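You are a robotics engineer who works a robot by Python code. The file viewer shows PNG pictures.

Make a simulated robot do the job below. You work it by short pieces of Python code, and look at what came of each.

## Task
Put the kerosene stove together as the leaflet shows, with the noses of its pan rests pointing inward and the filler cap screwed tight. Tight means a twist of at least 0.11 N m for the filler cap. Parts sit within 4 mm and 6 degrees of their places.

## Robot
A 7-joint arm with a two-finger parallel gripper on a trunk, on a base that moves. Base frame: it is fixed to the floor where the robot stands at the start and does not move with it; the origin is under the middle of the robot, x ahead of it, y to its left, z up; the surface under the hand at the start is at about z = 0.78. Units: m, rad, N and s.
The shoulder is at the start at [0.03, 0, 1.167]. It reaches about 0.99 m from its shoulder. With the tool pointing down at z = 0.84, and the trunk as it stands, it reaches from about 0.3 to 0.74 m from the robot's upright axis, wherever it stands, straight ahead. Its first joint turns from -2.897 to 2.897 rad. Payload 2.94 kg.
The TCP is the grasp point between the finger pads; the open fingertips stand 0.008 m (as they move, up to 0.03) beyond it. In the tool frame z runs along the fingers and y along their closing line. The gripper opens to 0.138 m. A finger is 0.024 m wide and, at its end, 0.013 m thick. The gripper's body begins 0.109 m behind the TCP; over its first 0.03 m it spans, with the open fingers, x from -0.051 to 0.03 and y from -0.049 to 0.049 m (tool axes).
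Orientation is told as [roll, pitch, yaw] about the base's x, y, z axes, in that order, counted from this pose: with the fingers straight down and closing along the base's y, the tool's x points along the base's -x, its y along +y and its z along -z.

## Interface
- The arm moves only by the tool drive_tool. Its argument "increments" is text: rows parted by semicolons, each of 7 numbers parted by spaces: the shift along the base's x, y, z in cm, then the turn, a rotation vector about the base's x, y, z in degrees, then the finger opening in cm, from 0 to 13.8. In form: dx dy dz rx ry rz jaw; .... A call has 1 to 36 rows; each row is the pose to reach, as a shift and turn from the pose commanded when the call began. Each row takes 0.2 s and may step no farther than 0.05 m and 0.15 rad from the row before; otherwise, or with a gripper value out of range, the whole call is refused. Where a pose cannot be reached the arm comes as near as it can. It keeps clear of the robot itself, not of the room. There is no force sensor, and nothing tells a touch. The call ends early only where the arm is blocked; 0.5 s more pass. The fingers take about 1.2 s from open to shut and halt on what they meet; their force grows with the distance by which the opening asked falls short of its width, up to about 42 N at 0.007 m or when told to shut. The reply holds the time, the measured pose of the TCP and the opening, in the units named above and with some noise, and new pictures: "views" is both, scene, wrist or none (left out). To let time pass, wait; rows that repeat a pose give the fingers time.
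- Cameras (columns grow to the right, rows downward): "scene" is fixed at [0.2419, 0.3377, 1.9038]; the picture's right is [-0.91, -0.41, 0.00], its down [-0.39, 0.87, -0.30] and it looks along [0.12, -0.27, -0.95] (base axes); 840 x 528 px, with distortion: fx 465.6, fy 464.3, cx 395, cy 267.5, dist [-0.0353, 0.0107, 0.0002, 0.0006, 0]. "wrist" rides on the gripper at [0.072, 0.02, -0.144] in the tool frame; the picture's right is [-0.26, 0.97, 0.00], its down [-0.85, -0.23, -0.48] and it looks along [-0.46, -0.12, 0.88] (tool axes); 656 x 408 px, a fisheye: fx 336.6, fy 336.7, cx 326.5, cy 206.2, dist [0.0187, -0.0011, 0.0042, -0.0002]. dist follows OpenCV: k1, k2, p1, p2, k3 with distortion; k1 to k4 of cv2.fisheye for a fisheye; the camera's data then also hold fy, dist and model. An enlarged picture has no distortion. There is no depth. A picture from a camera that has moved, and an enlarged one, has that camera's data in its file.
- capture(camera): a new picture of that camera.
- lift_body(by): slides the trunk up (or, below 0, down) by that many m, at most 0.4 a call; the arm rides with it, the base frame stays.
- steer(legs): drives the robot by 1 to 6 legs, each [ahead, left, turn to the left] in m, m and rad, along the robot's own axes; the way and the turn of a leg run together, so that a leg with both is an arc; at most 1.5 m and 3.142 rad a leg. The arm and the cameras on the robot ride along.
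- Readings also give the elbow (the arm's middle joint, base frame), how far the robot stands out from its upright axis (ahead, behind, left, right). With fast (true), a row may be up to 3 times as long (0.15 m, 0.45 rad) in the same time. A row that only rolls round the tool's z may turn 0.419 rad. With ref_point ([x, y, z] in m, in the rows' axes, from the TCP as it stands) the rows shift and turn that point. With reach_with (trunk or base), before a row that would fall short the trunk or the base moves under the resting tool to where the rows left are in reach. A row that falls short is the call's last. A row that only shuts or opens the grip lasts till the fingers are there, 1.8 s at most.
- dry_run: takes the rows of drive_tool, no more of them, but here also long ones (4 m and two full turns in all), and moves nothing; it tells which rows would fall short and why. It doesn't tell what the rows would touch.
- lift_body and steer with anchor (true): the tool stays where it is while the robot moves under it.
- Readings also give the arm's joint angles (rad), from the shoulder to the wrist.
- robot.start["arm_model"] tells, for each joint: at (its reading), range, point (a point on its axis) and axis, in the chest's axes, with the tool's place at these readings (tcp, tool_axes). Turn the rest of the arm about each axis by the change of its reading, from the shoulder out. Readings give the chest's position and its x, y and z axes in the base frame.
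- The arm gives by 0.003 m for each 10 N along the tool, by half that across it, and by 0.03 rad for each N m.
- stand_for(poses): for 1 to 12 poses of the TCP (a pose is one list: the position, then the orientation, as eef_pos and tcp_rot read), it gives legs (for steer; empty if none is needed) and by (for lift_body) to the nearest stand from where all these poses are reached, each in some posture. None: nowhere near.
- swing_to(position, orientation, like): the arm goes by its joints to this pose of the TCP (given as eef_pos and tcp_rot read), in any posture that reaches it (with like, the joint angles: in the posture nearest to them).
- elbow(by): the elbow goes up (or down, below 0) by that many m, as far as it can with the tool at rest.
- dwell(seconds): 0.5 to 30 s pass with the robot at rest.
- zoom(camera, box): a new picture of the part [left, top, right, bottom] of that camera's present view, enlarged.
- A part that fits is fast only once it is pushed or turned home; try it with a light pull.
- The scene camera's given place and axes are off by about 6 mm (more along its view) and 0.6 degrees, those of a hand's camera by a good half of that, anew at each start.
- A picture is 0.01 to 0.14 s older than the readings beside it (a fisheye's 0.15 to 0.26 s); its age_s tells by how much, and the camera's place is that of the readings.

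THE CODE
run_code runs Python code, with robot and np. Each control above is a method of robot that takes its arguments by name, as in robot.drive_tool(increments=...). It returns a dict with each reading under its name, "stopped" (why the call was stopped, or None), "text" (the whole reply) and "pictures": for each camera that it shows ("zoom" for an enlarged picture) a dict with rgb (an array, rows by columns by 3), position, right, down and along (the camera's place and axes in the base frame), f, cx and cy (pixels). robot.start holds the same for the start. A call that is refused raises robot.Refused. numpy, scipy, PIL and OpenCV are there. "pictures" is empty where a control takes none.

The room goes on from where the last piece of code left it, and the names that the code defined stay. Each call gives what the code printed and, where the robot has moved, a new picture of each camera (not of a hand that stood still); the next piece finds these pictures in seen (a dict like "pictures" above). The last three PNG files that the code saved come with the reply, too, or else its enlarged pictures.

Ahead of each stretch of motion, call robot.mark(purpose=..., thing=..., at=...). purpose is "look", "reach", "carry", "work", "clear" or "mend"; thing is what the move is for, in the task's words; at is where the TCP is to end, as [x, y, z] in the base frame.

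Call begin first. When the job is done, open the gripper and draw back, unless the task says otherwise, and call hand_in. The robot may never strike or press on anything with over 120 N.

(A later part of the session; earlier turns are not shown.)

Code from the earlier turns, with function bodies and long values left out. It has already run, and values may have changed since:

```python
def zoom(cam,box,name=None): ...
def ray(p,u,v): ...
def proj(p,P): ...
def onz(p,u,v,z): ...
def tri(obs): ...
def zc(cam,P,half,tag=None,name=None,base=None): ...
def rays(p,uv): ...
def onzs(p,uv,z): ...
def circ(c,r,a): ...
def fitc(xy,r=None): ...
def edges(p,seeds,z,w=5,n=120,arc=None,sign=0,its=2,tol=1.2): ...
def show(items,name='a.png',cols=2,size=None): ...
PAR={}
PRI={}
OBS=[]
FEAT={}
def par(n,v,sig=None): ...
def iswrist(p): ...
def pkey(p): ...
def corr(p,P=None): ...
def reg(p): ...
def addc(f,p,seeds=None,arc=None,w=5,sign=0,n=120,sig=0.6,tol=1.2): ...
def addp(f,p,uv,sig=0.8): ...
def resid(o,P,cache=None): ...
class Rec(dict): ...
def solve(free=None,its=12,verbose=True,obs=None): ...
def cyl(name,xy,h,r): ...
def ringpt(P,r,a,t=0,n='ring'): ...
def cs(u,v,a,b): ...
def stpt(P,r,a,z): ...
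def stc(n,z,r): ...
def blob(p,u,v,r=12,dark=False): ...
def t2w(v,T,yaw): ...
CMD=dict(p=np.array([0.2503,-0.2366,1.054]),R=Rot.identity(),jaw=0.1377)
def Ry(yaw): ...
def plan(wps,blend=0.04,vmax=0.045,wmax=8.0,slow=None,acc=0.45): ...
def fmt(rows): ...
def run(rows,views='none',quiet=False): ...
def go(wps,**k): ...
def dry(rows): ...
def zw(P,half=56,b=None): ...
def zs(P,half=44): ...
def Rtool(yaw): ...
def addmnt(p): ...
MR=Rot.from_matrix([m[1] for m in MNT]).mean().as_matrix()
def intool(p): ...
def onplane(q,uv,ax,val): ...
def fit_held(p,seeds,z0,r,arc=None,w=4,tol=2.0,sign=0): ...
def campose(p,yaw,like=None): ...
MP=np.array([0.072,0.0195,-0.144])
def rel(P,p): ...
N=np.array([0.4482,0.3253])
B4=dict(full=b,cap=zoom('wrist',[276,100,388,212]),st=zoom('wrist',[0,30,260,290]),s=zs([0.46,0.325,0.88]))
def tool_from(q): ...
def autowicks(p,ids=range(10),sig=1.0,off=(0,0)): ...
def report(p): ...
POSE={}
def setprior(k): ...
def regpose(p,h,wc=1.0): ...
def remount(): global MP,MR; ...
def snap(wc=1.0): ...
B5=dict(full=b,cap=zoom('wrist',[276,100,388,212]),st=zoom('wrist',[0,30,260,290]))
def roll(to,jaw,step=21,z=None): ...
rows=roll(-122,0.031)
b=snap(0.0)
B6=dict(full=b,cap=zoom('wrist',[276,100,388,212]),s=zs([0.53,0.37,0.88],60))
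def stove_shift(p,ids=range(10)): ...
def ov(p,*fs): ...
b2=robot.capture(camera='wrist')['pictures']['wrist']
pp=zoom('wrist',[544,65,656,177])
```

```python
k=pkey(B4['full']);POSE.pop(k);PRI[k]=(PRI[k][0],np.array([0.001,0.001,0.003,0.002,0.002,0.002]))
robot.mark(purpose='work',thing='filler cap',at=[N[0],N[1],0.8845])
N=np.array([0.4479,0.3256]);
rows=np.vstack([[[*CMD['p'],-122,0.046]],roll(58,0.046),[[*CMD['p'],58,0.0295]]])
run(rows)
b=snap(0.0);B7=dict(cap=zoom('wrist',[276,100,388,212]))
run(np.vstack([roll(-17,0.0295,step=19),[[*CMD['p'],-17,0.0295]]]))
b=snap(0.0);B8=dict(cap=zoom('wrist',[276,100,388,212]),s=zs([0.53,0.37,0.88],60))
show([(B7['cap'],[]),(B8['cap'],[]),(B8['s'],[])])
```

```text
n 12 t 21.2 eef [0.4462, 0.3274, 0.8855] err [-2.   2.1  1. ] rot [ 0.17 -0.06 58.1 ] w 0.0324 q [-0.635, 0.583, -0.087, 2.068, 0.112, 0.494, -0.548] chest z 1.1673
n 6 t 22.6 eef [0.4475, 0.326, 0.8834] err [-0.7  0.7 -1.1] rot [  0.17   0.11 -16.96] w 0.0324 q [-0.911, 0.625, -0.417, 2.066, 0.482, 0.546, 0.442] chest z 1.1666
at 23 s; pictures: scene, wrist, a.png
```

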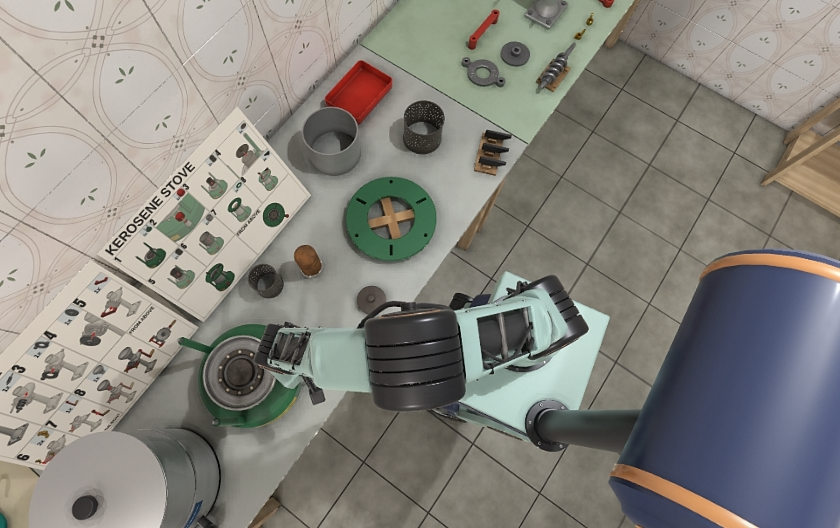

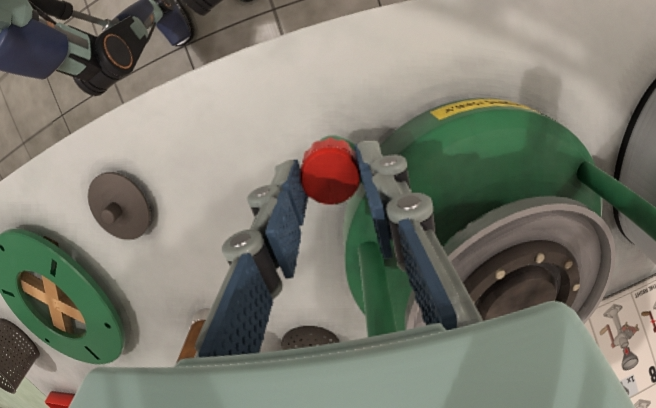

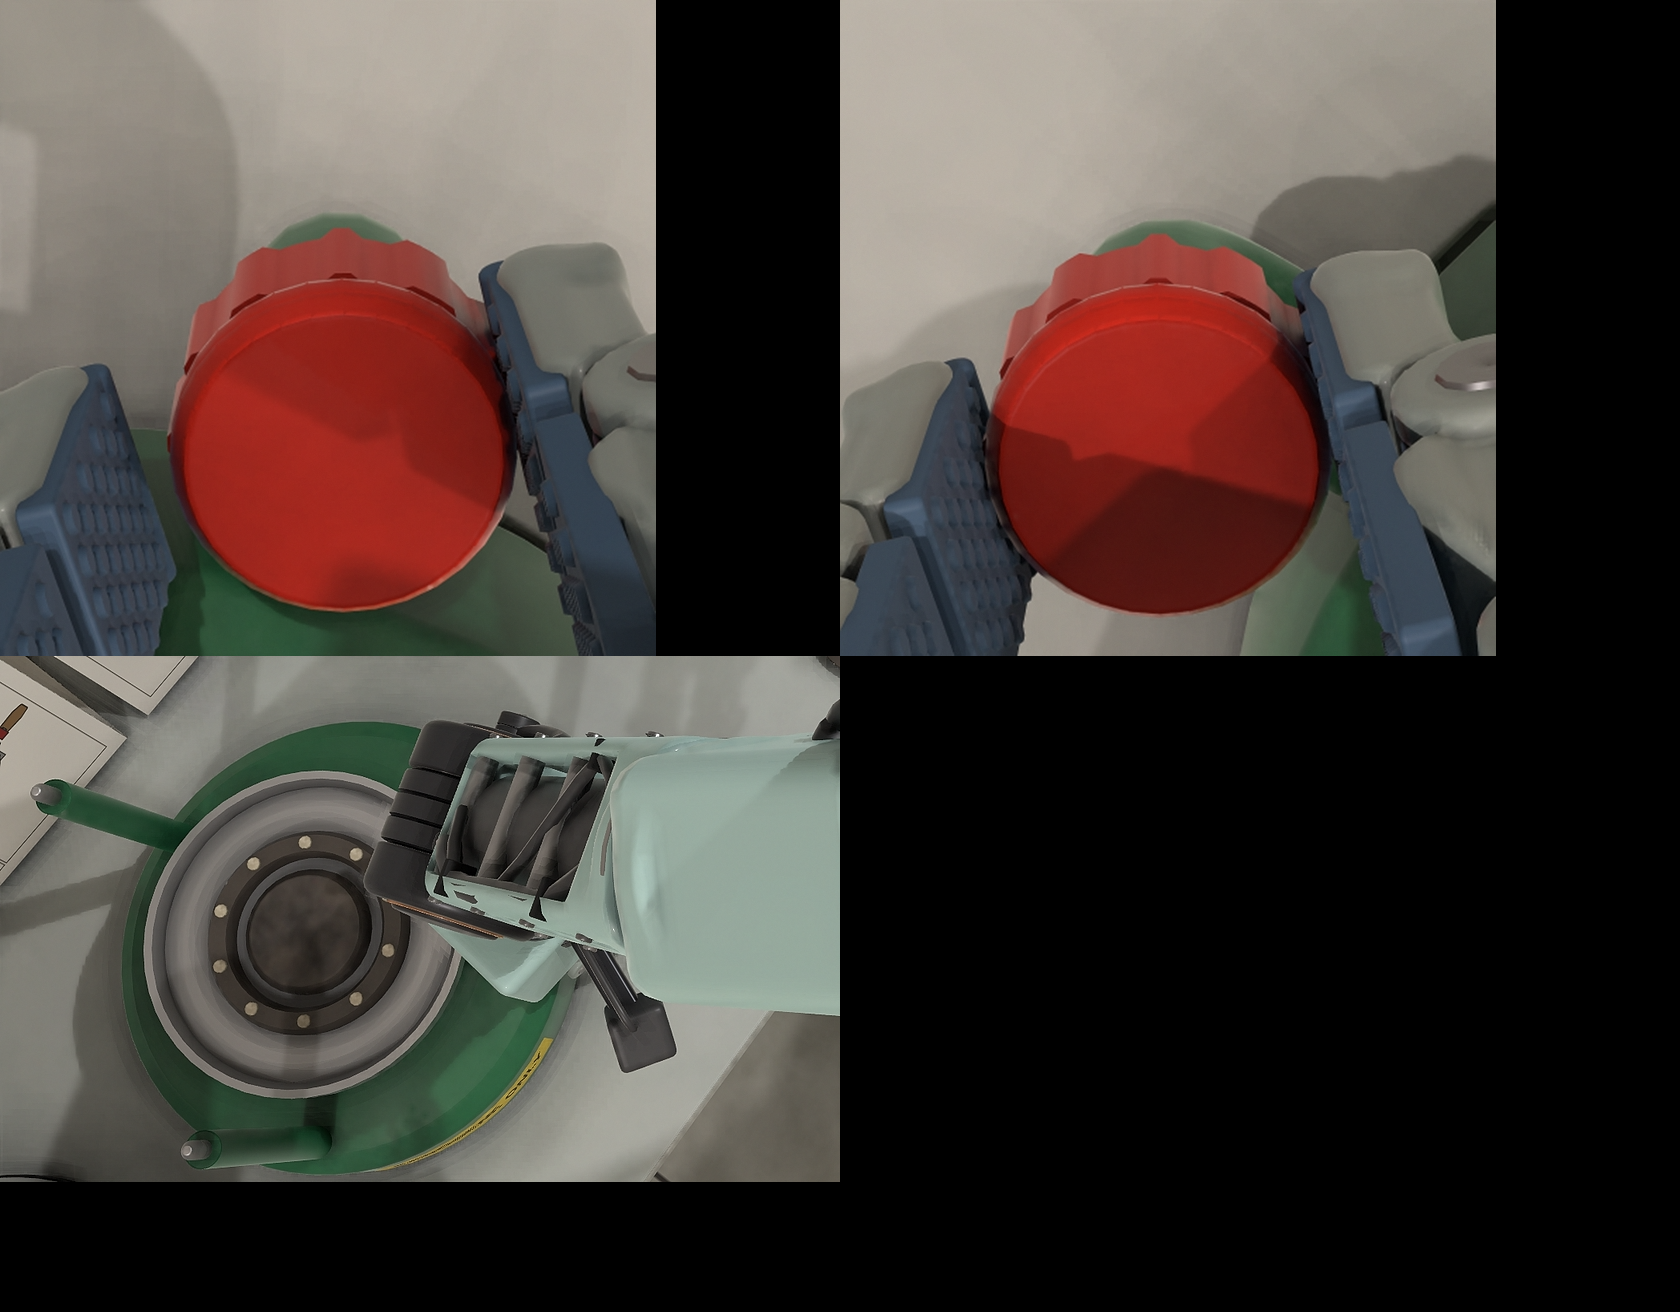

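```python
run(np.vstack([roll(-67,0.0295,step=17),[[*CMD['p'],-67,0.0295]]]))
b=snap(0.0);B9=dict(cap=zoom('wrist',[276,100,388,212]),s=zs([0.53,0.37,0.88],60))
print(stove_shift(B9['s'],[3,4,5,6,7]))
show([(B8['cap'],[]),(B9['cap'],[])])
```

```text
n 5 t 23.7 eef [0.4459, 0.3262, 0.884] err [-2.3  0.9 -0.5] rot [ -0.34   0.29 -66.86] w 0.0324 q [-1.063, 0.679, -0.607, 2.065, 0.688, 0.613, 1.14] chest z 1.1666
[[0.2, -0.2], [0.2, -0.1], [0.2, -0.0], [0.2, -0.0], [0.1, 0.0]]
at 24 s; pictures: scene, wrist, a.png
```

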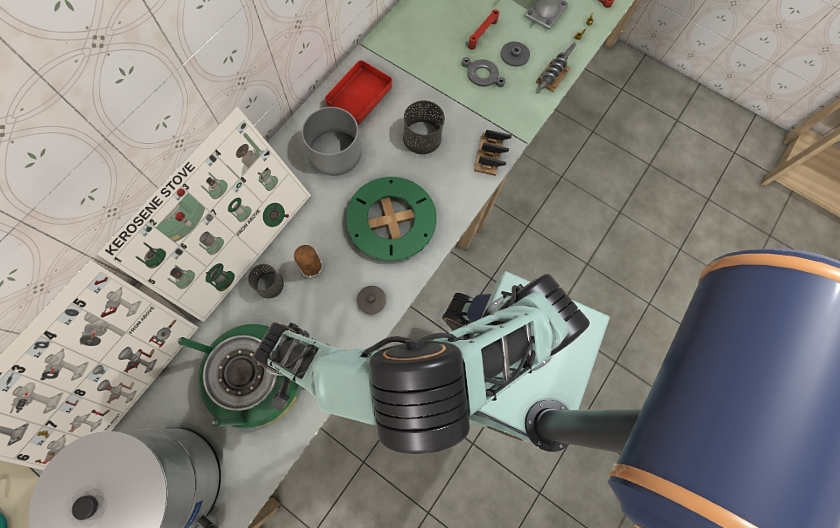

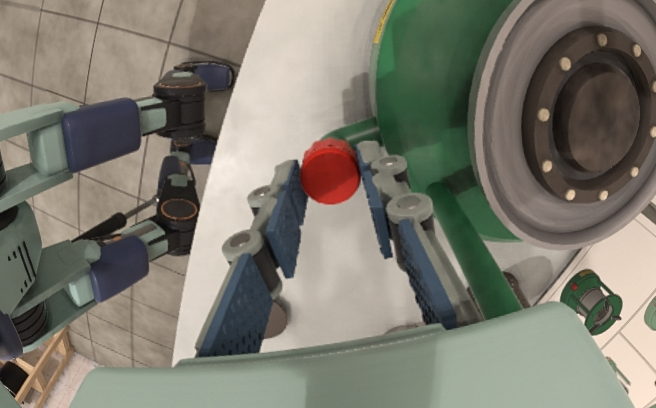

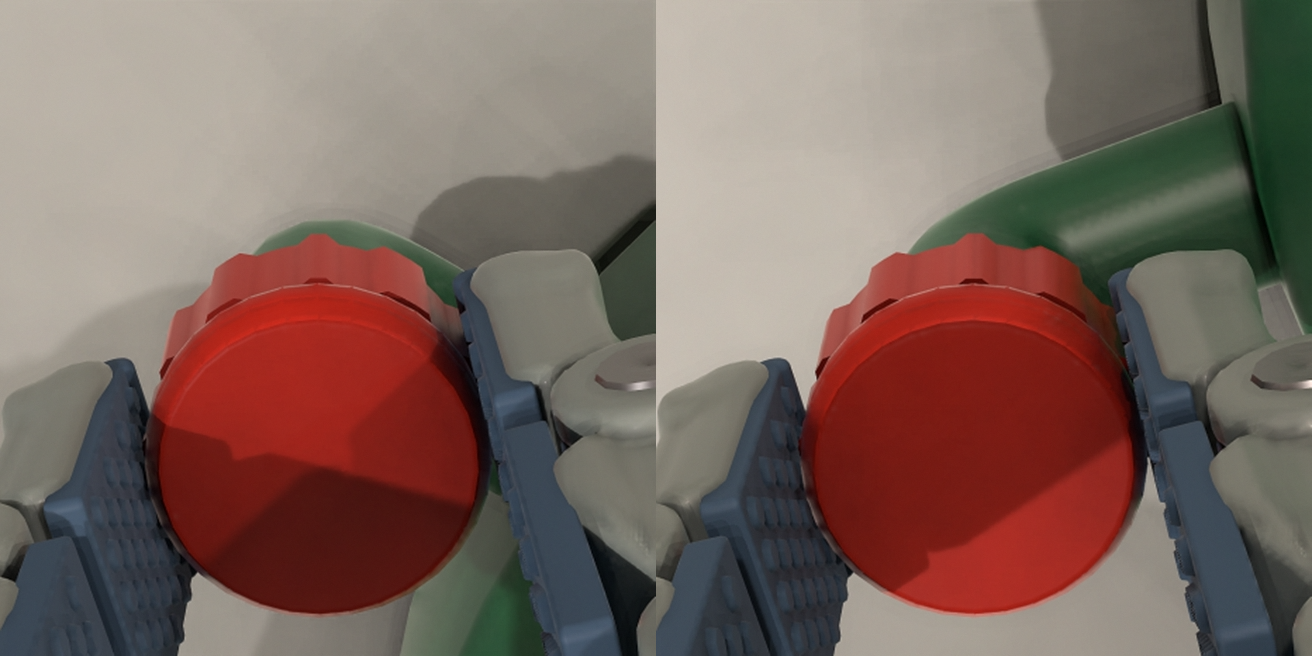

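```python
run(np.vstack([roll(-125,0.0295,step=20),[[*CMD['p'],-125,0.0295]]]))
b=snap(0.0);B10=dict(full=b,cap=zoom('wrist',[276,100,388,212]),s=zs([0.53,0.37,0.88],60))
B10['post']=zoom('wrist',[544,180,656,292]);B10['inner']=zoom('wrist',[544,55,656,167]);B10['tray']=zoom('wrist',[340,0,540,100])
print(stove_shift(B10['s'],[3,4,5,6,7]))
show([(B9['cap'],[]),(B10['cap'],[]),ov(B10['post'],'sho0'),ov(B10['inner'],'inner_top','inner_bot')])
```

```text
n 5 t 24.8 eef [0.4453, 0.3264, 0.8829] err [-2.9  1.1 -1.6] rot [  -0.4    -0.17 -124.62] w 0.0324 q [-1.234, 0.778, -0.826, 2.068, 0.913, 0.719, 1.976] chest z 1.1672
[[0.2, -0.2], [0.2, -0.1], [0.2, -0.0], [0.2, -0.0], [0.1, -0.0]]
at 25 s; pictures: scene, wrist, a.png
```

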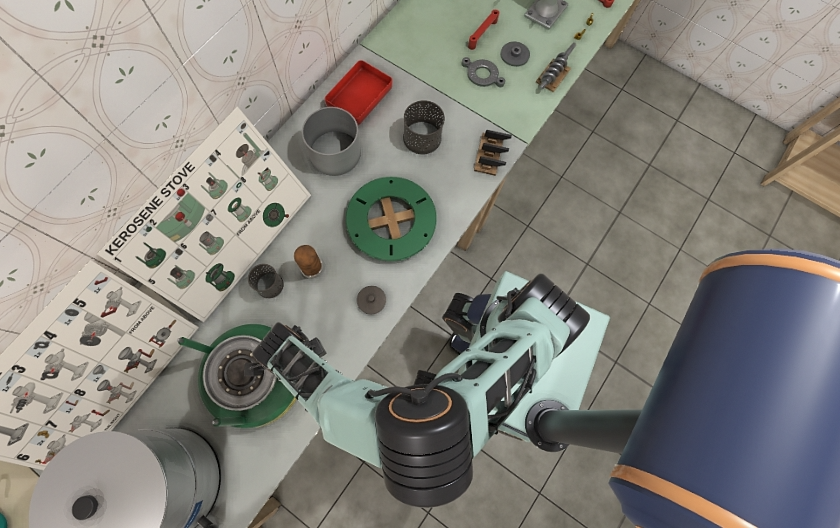

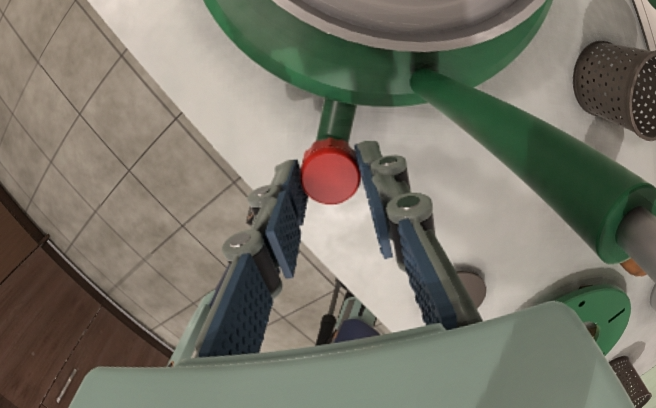

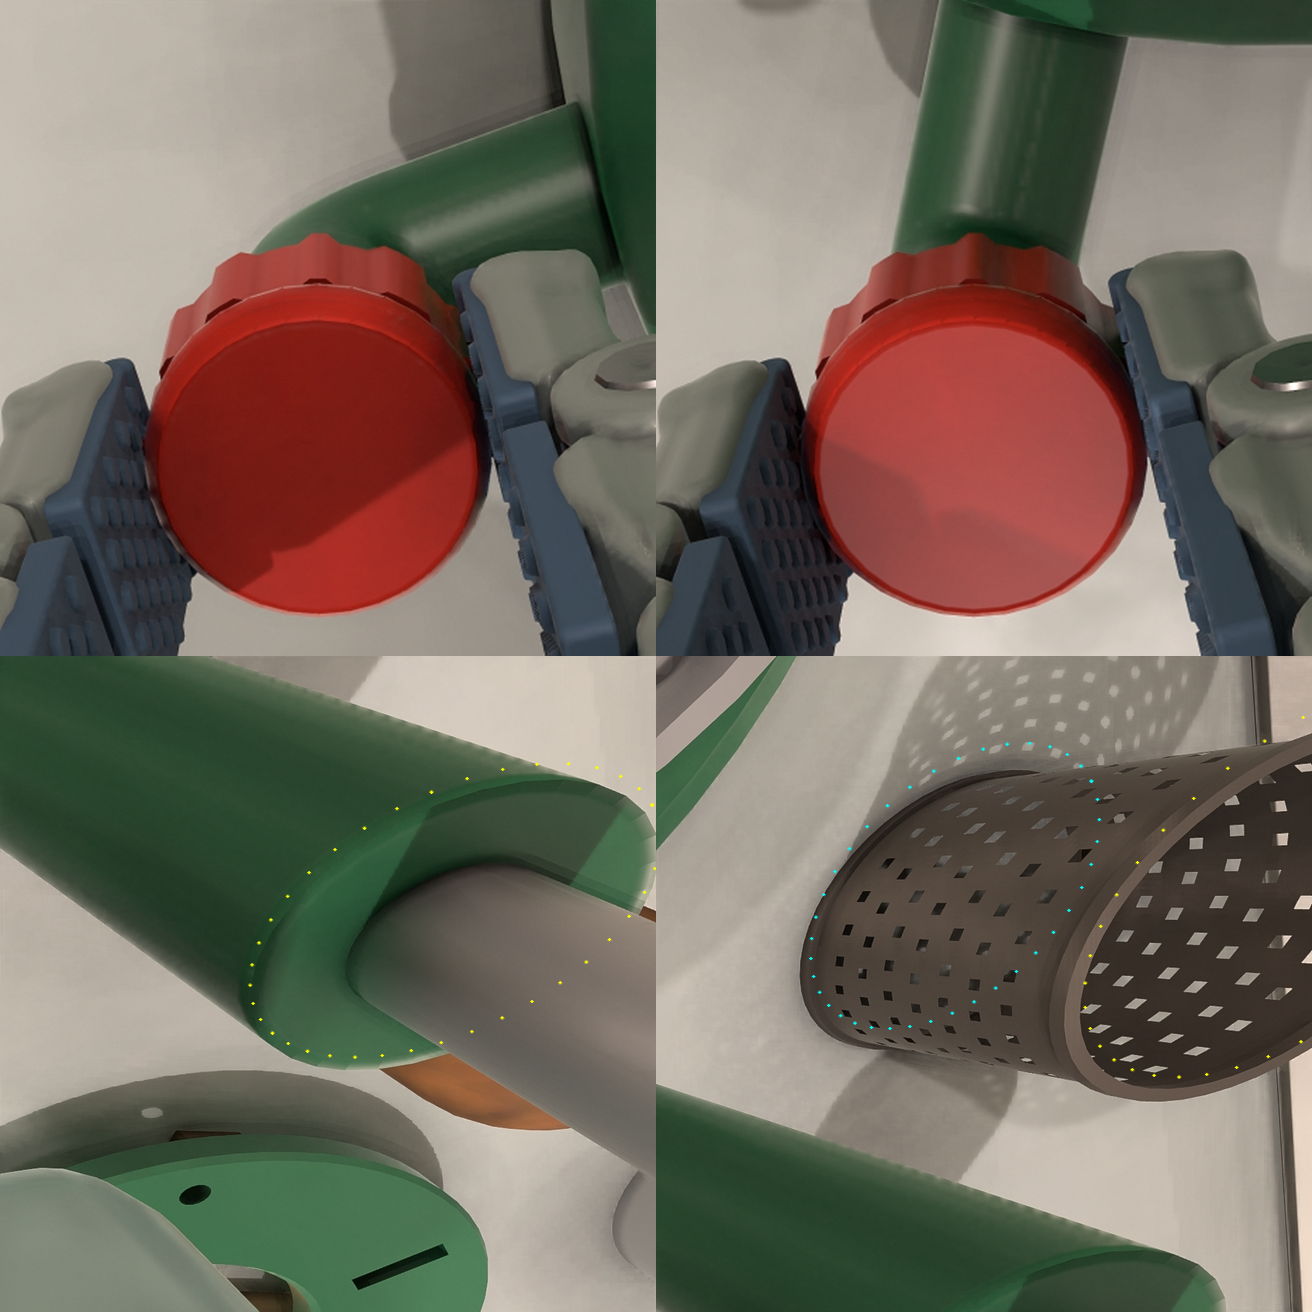

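```python
N=np.array([0.4471,0.3263])
robot.mark(purpose='work',thing='filler cap',at=[N[0],N[1],0.8835])
rb=roll(25,0.046);rb[:,:3]=[N[0],N[1],0.8835]
rows=np.vstack([[[*CMD['p'],-125,0.046]],[[N[0],N[1],0.8835,-120,0.046]],rb[1:],[[N[0],N[1],0.8835,25,0.0295]]])
print(np.diff(rows[:,3]))
rows[1:-1,3]=-125+np.array([7,25,46,67,88,109,128,143,150])
run(rows)
b=snap(0.0);B11=dict(cap=zoom('wrist',[276,100,388,212]))
run(np.vstack([roll(-20,0.0295,step=16),[[*CMD['p'],-20,0.0295]]]))
b=snap(0.0);B12=dict(cap=zoom('wrist',[276,100,388,212]),s=zs([0.53,0.37,0.88],60))
print(stove_shift(B12['s'],[3,4,5,6,7]))
show([(B11['cap'],[]),(B12['cap'],[])])
```

```text
[ 5.    23.125 18.75  18.75  18.75  18.75  18.75  18.75   9.375  0.   ]
n 11 t 27.9 eef [0.4475, 0.3281, 0.8837] err [0.4 1.8 0.2] rot [ 0.   -0.11 25.21] w 0.0324 q [-0.77, 0.597, -0.244, 2.07, 0.284, 0.503, -0.122] chest z 1.167
n 5 t 29.6 eef [0.4471, 0.3266, 0.8836] err [0.  0.3 0.1] rot [ -0.17  -0.23 -20.17] w 0.0324 q [-0.923, 0.628, -0.428, 2.068, 0.487, 0.543, 0.497] chest z 1.167
[[0.2, -0.2], [0.2, -0.1], [0.2, -0.0], [0.2, -0.0], [0.1, -0.0]]
at 30 s; pictures: scene, wrist, a.png
```

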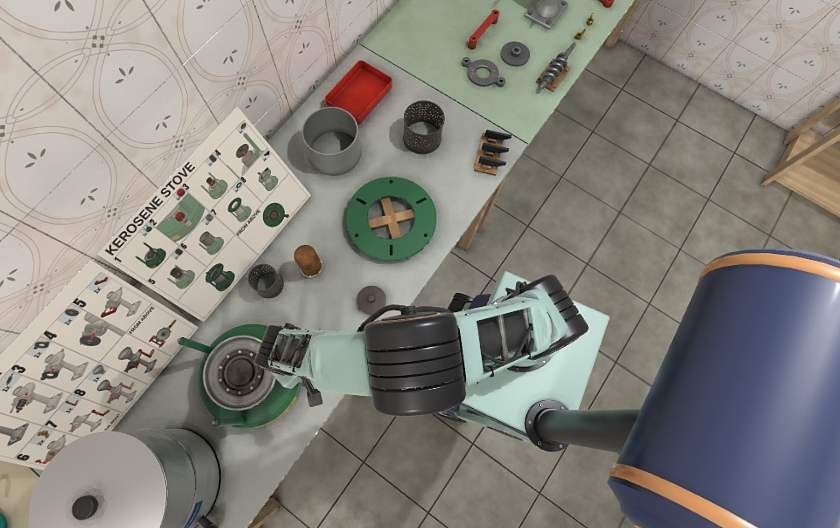

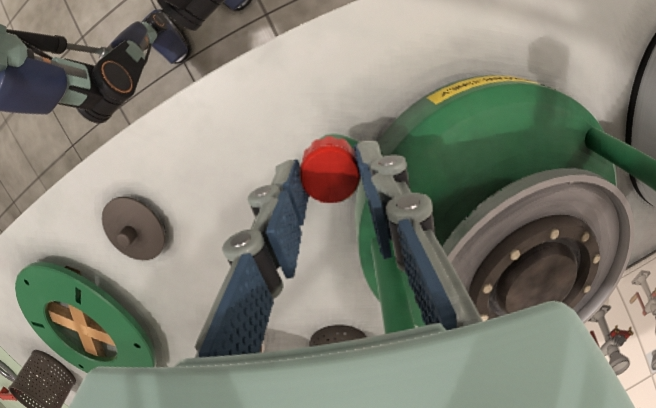

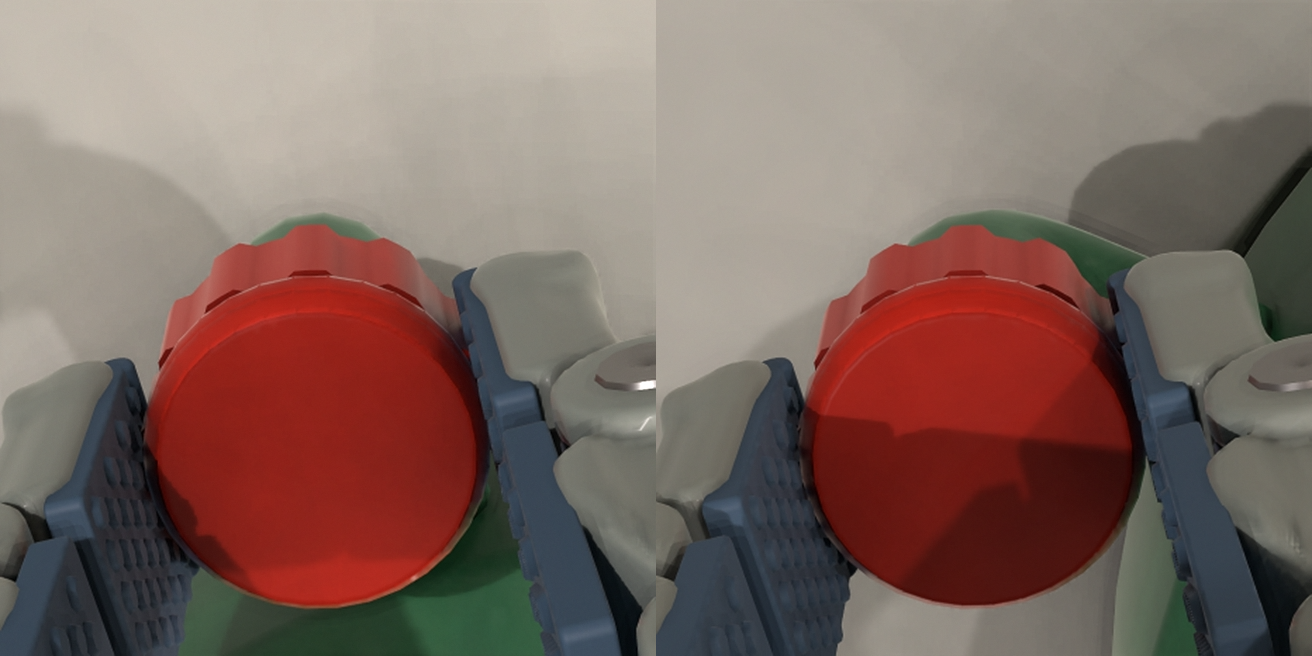

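```python
B12['full']=snap(0.0);B12['st']=zoom('wrist',[460,190,620,350]);B12['lid']=zoom('wrist',[80,172,192,284]);B12['ring']=zoom('wrist',[10,245,170,405])
def loose(p,s=(0.002,0.02)):
    k=pkey(p);POSE.pop(k,None);reg(p);PRI[k]=(PRI[k][0],np.array([s[0]]*3+[0.003,0.003,s[1]]))
loose(B5['full']);loose(B10['full'])
par('captop_r',0.0155)
for nm in ('c5','c10','c12'):
    par(nm,[0.447,0.326,0.868]);FEAT[nm]=lambda P,nm=nm:np.r_[P[nm],P['captop_r']]
it=[]
p=B5['st'];it.append((p,[autowicks(p,[1,2,3,4,5],off=(0,0)),addc('sho0',p,[(203,400),(212,358),(252,342),(325,370),(376,440),(338,490),(295,482)],arc=True,w=4,sig=1.5,tol=2.5)]))
p=B12['st'];it.append((p,[np.array([proj(corr(p),FEAT['wick%d'%i](PAR))[0] for i in range(10)])]))
p=B10['tray'];it.append((p,[np.array([proj(corr(p),FEAT['wick%d'%i](PAR))[0] for i in range(10)])]))
it.append(ov(B12['lid'],'lid_top','knob_top'));it.append(ov(B12['ring'],'hole0','hole1','hole2'))
show(it,cols=3)
it=[]
for nm,B,sd in (('c5',B5,[(169,492),(327,347),(485,490),(330,632)]),('c10',B10,[(159,466),(318,321),(476,464),(318,610)]),('c12',B12,[(157,457),(317,313),(475,455),(316,602)])):
    it.append((B['cap'],[addc(nm,B['cap'],sd,w=3,sig=1.0,tol=1.5)]))
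show(it,'b.png',cols=3)
```

```text
sho0 106 [0.5189 0.32   0.008 ] sd 0.06
c5 109 [0.447 0.327 0.015] sd 0.05
c10 97 [0.4475 0.3282 0.0147] sd 0.04
c12 109 [0.4447 0.3268 0.0147] sd 0.05
at 30 s; pictures: a.png, b.png
```

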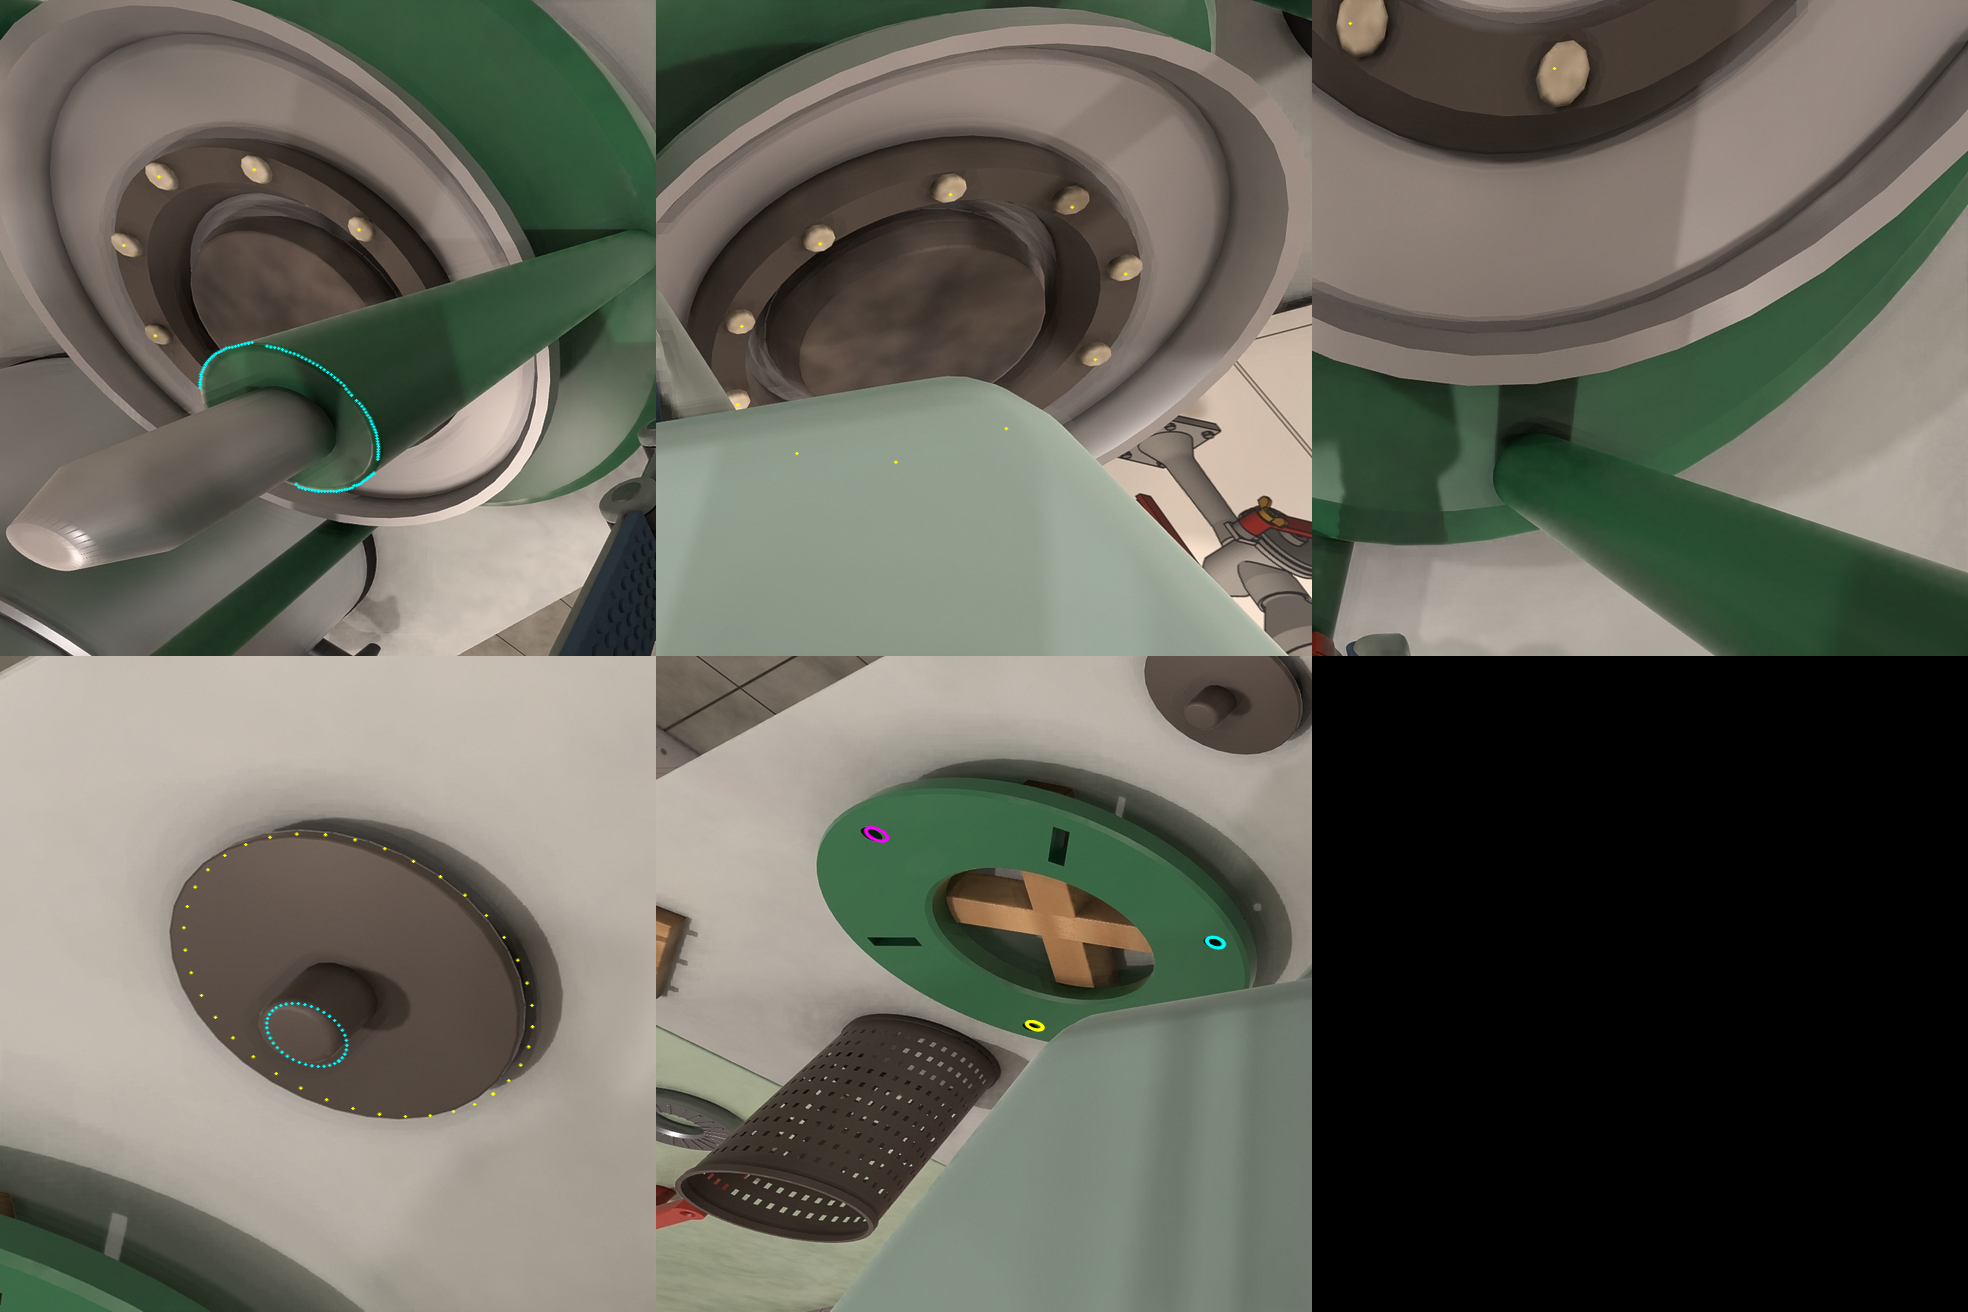

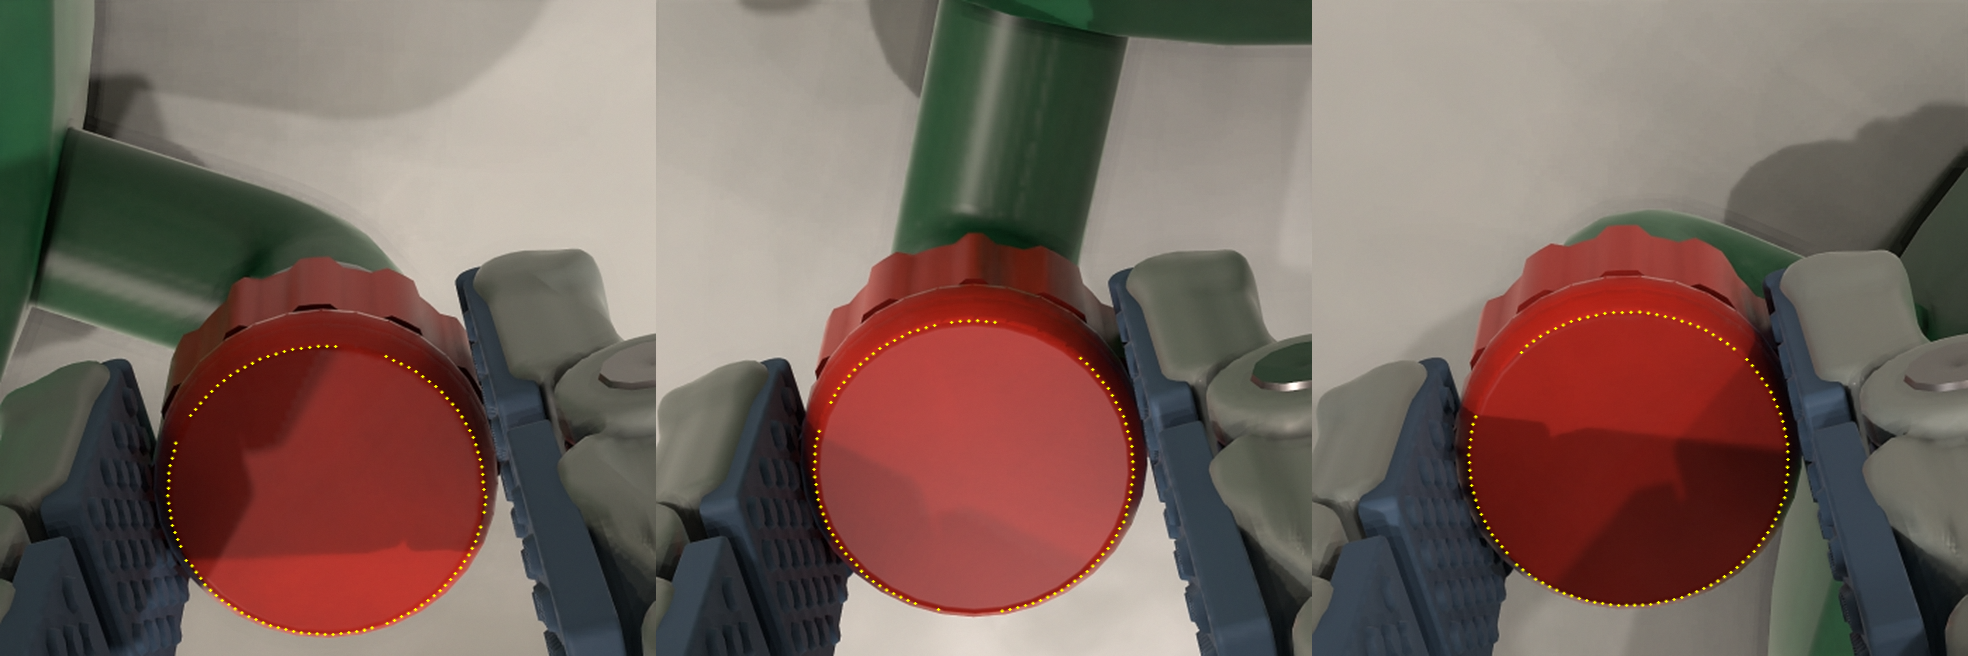

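```python
p=B12['st'];it=[]
ids=[i for i in range(10) if proj(corr(p),FEAT['wick%d'%i](PAR))[0][1]<370];it.append((p,[autowicks(p,ids,off=(0,-5))]))
p=B12['lid'];it.append((p,[addc('lid_top',p,[(200,200),(171,275),(200,360),(300,440),(400,463),(470,448)],arc=True,w=4,sig=1.0)]))
p=B12['ring'];it.append((p,[addp('hole2',p,blob(p,216,177,16,True),1.0),addp('hole1',p,blob(p,559,286,13,True),1.0),addp('hole0',p,blob(p,377,369,12,True),1.0)]))
p=B10['tray'];ids=[i for i in range(10) if 0<proj(corr(p),FEAT['wick%d'%i](PAR))[0][1]];it.append((p,[autowicks(p,ids,sig=2,off=(9,4))]))
p=B10['post'];it.append((p,[addc('sho0',p,[(420,405),(330,413),(255,370),(250,310),(330,205)],arc=True,w=5,sig=3,tol=3)]));OBS.pop()
p=B10['inner'];it.append((p,[addc('inner_bot',p,[(370,116),(300,122),(205,185),(146,300),(160,360),(200,388)],arc=True,w=4,sig=1.0),addc('inner_top',p,[(430,425),(500,446),(580,428),(645,388)],arc=True,w=4,sig=1.0)]))
solve(verbose=['c5','c10','c12','captop_r','neck','st','tz','w_r','w_t','sho','tip','wick','inner','inner_hr','lid','lid_hr'])
report(B12['st']);show(it,cols=3)
```

```text
lid_top 120 [0.4062 0.1155 0.0363] sd 0.06
sho0 103 [0.5185 0.3188 0.0081] sd 0.04
inner_bot 118 [0.6503 0.1883 0.0341] sd 0.07
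inner_top 74 [0.6447 0.1857 0.028 ] sd 0.20
w_r [ 0.     -0.0132 -0.0046] +- [0.8 0.9 1.2]
w_t [ 0.0001  0.0022 -0.0001] +- [0.4 1.2 2. ]
tz [0.7782] +- [2.3]
inner [0.6547 0.192 ] +- [0.6 0.5]
inner_hr [0.0694 0.0343] +- [0.4 0.1]
lid [0.4072 0.119 ] +- [0.3 0.4]
lid_hr [0.0081 0.0363] +- [0.5 0.1]
st [ 0.5762  0.4013 -2.1912] +- [0.6 0.6 1.6]
tip [0.1    1.0101 0.002 ] +- [10000.      2.3 10000. ]
sho [0.9921 0.008 ] +- [2.3 0. ]
wick [ 0.0432  0.8917 -0.105   0.003 ] +- [  0.1   2.3   1.5 995. ]
neck [0.4464 0.3263 0.8577] +- [0.4 0.4 2.3]
captop_r [0.2051] +- [483.3]
c5 [-0.2351  0.9918 -1.2022] +- [1732.4 1692.5 5266.1]
c10 [-0.2522 -0.2787 -1.1994] +- [1775.6 1537.3 5251.4]
c12 [ 1.1864 -0.2083 -1.2051] +- [1880.2 1359.  5261.9]
bad [(7, 'knob_top', 2.4), (94, 'wick6', 2.2), (104, 'inner_top', 3.0)]
tool [0.4481 0.3257 0.8825] minus cmd [ 0.98 -0.57 -0.98] rot err deg [-0.17 -0.05 -0.19]
at 30 s; pictures: a.png
```

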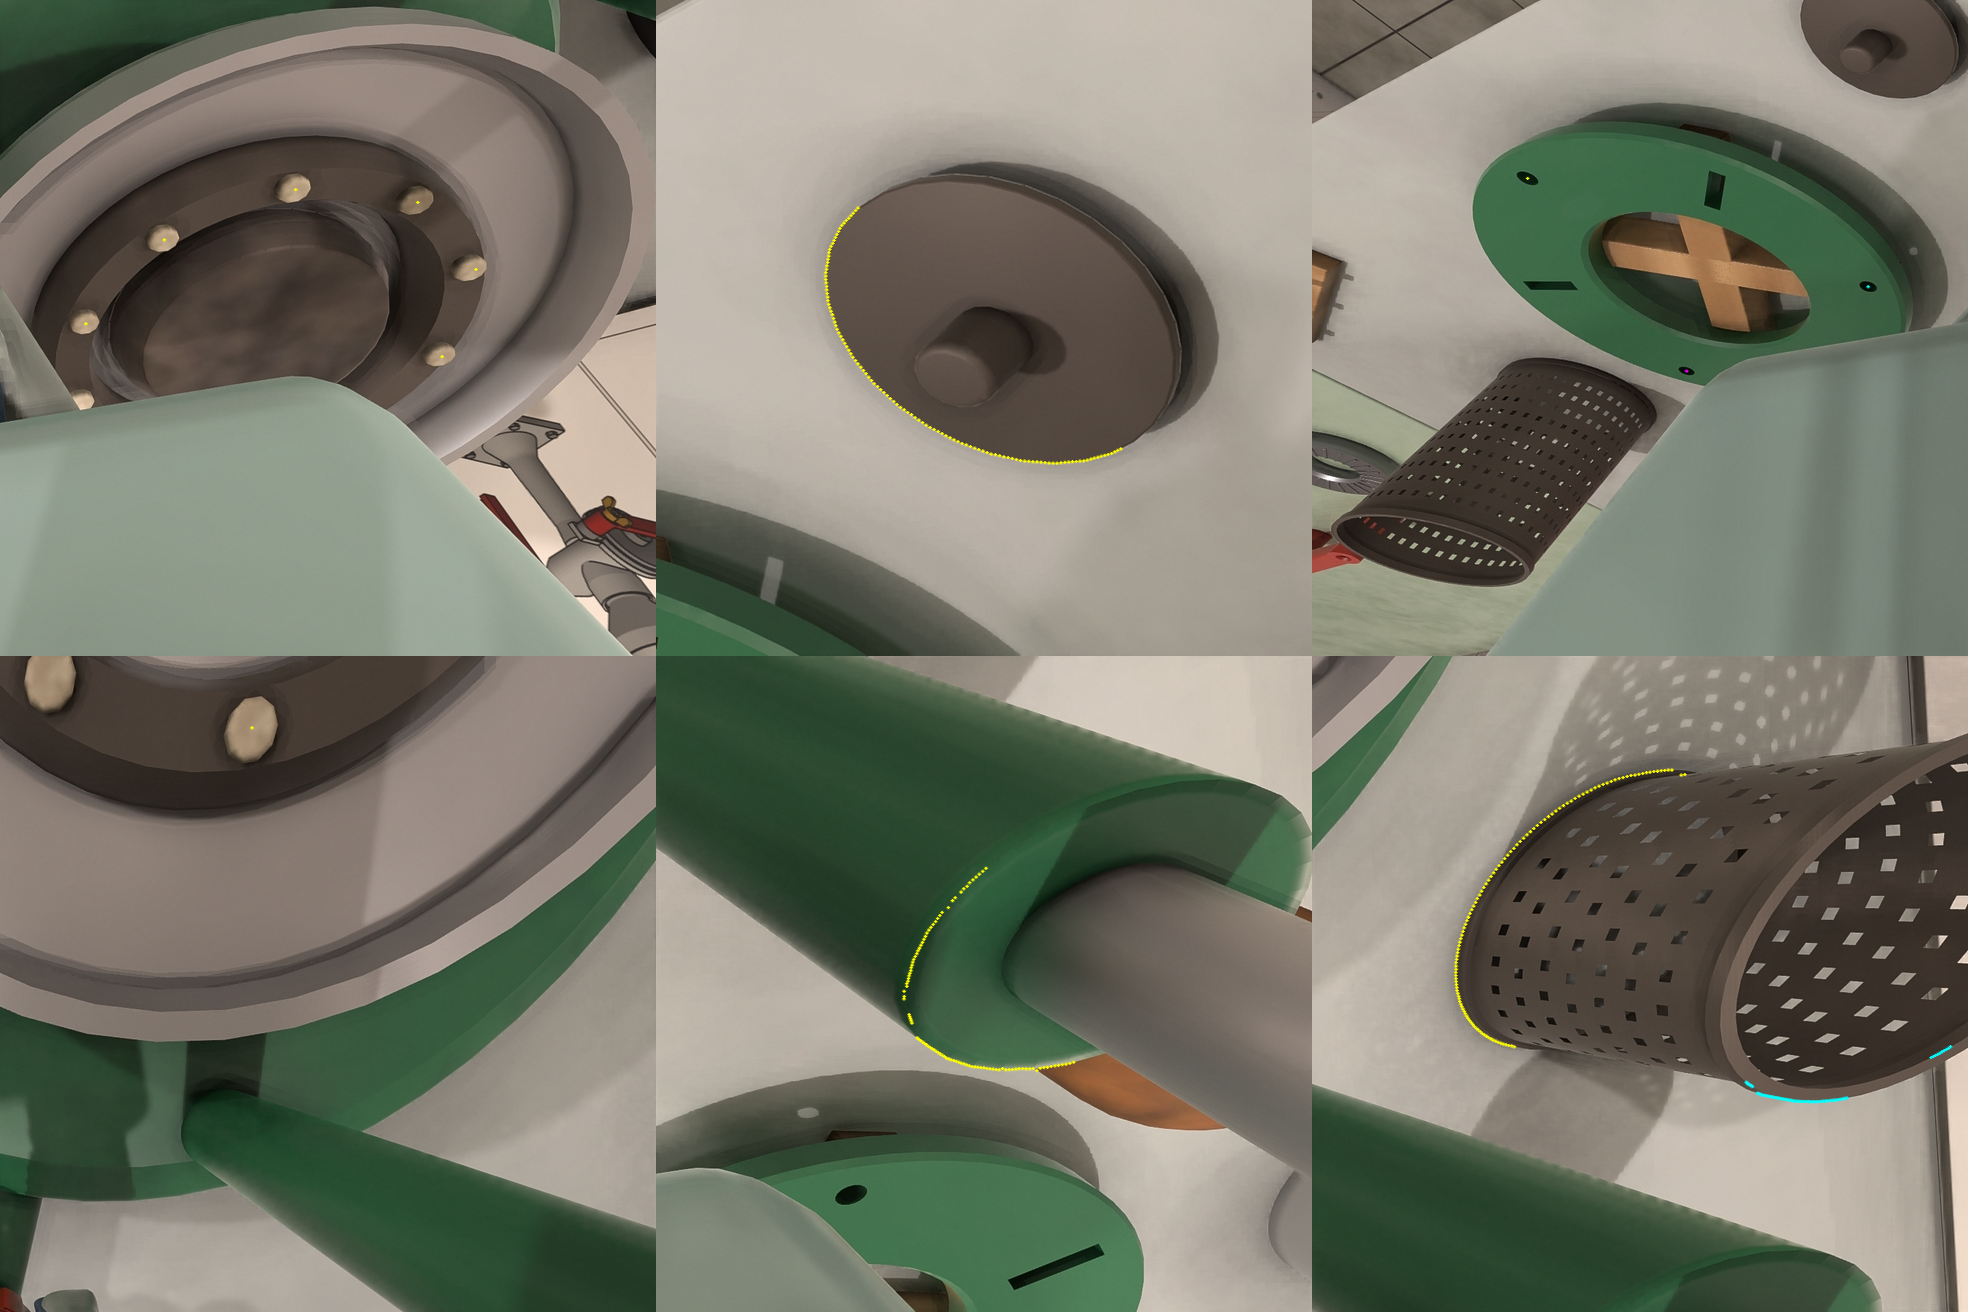

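```python
OBS.pop(104);OBS.pop(94)
par('captop_r',0.015,0.002)
for nm in ('c5','c10','c12'): par(nm,[0.4464,0.3263,0.866],[0.0005,0.0005,0.02])
solve(verbose=['c5','c10','c12','captop_r','neck','st','tz','w_r','w_t'])
report(B12['st'])
print(MP,MR)
```

```text
w_r [-0.0001 -0.0128 -0.0047] +- [0.9 0.9 1. ]
w_t [ 0.      0.0022 -0.    ] +- [0.4 1.1 2. ]
tz [0.7781] +- [2.3]
st [ 0.5762  0.4014 -2.191 ] +- [0.4 0.4 1.4]
neck [0.4464 0.3264 0.8576] +- [0.3 0.3 2.3]
captop_r [0.0149] +- [0.1]
c5 [0.4464 0.3262 0.8694] +- [0.4 0.4 2.5]
c10 [0.4464 0.3262 0.866 ] +- [0.4 0.4 2.7]
c12 [0.4465 0.3264 0.865 ] +- [0.4 0.3 2.4]
bad [(7, 'knob_top', 2.4)]
tool [0.4479 0.3258 0.8826] minus cmd [ 0.78 -0.48 -0.9 ] rot err deg [-0.17 -0.05 -0.18]
[ 0.0721  0.0195 -0.1442] [[-0.2624 -0.8484 -0.4598]
 [ 0.9649 -0.2312 -0.1241]
 [-0.001  -0.4762  0.8793]]
at 30 s; pictures: none, as the robot has not moved
```

```python
run(np.vstack([roll(-125,0.0295,step=21),[[*CMD['p'],-125,0.0295]]]))
b=snap(0.0);loose(b);B13=dict(full=b,cap=zoom('wrist',[276,100,388,212]),s=zs([0.53,0.37,0.88],60))
print(stove_shift(B13['s'],[3,4,5,6,7]))
show([(B12['cap'],[]),(B13['cap'],[])])
```

```text
n 7 t 31.2 eef [0.4458, 0.3261, 0.883] err [-1.3 -0.2 -0.5] rot [  -0.4    -0.4  -125.42] w 0.0324 q [-1.234, 0.782, -0.826, 2.065, 0.909, 0.723, 1.993] chest z 1.1672
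[[0.1, -0.1], [0.2, -0.2], [0.3, -0.0], [0.2, -0.0], [0.2, -0.1]]
at 31 s; pictures: scene, wrist, a.png
```

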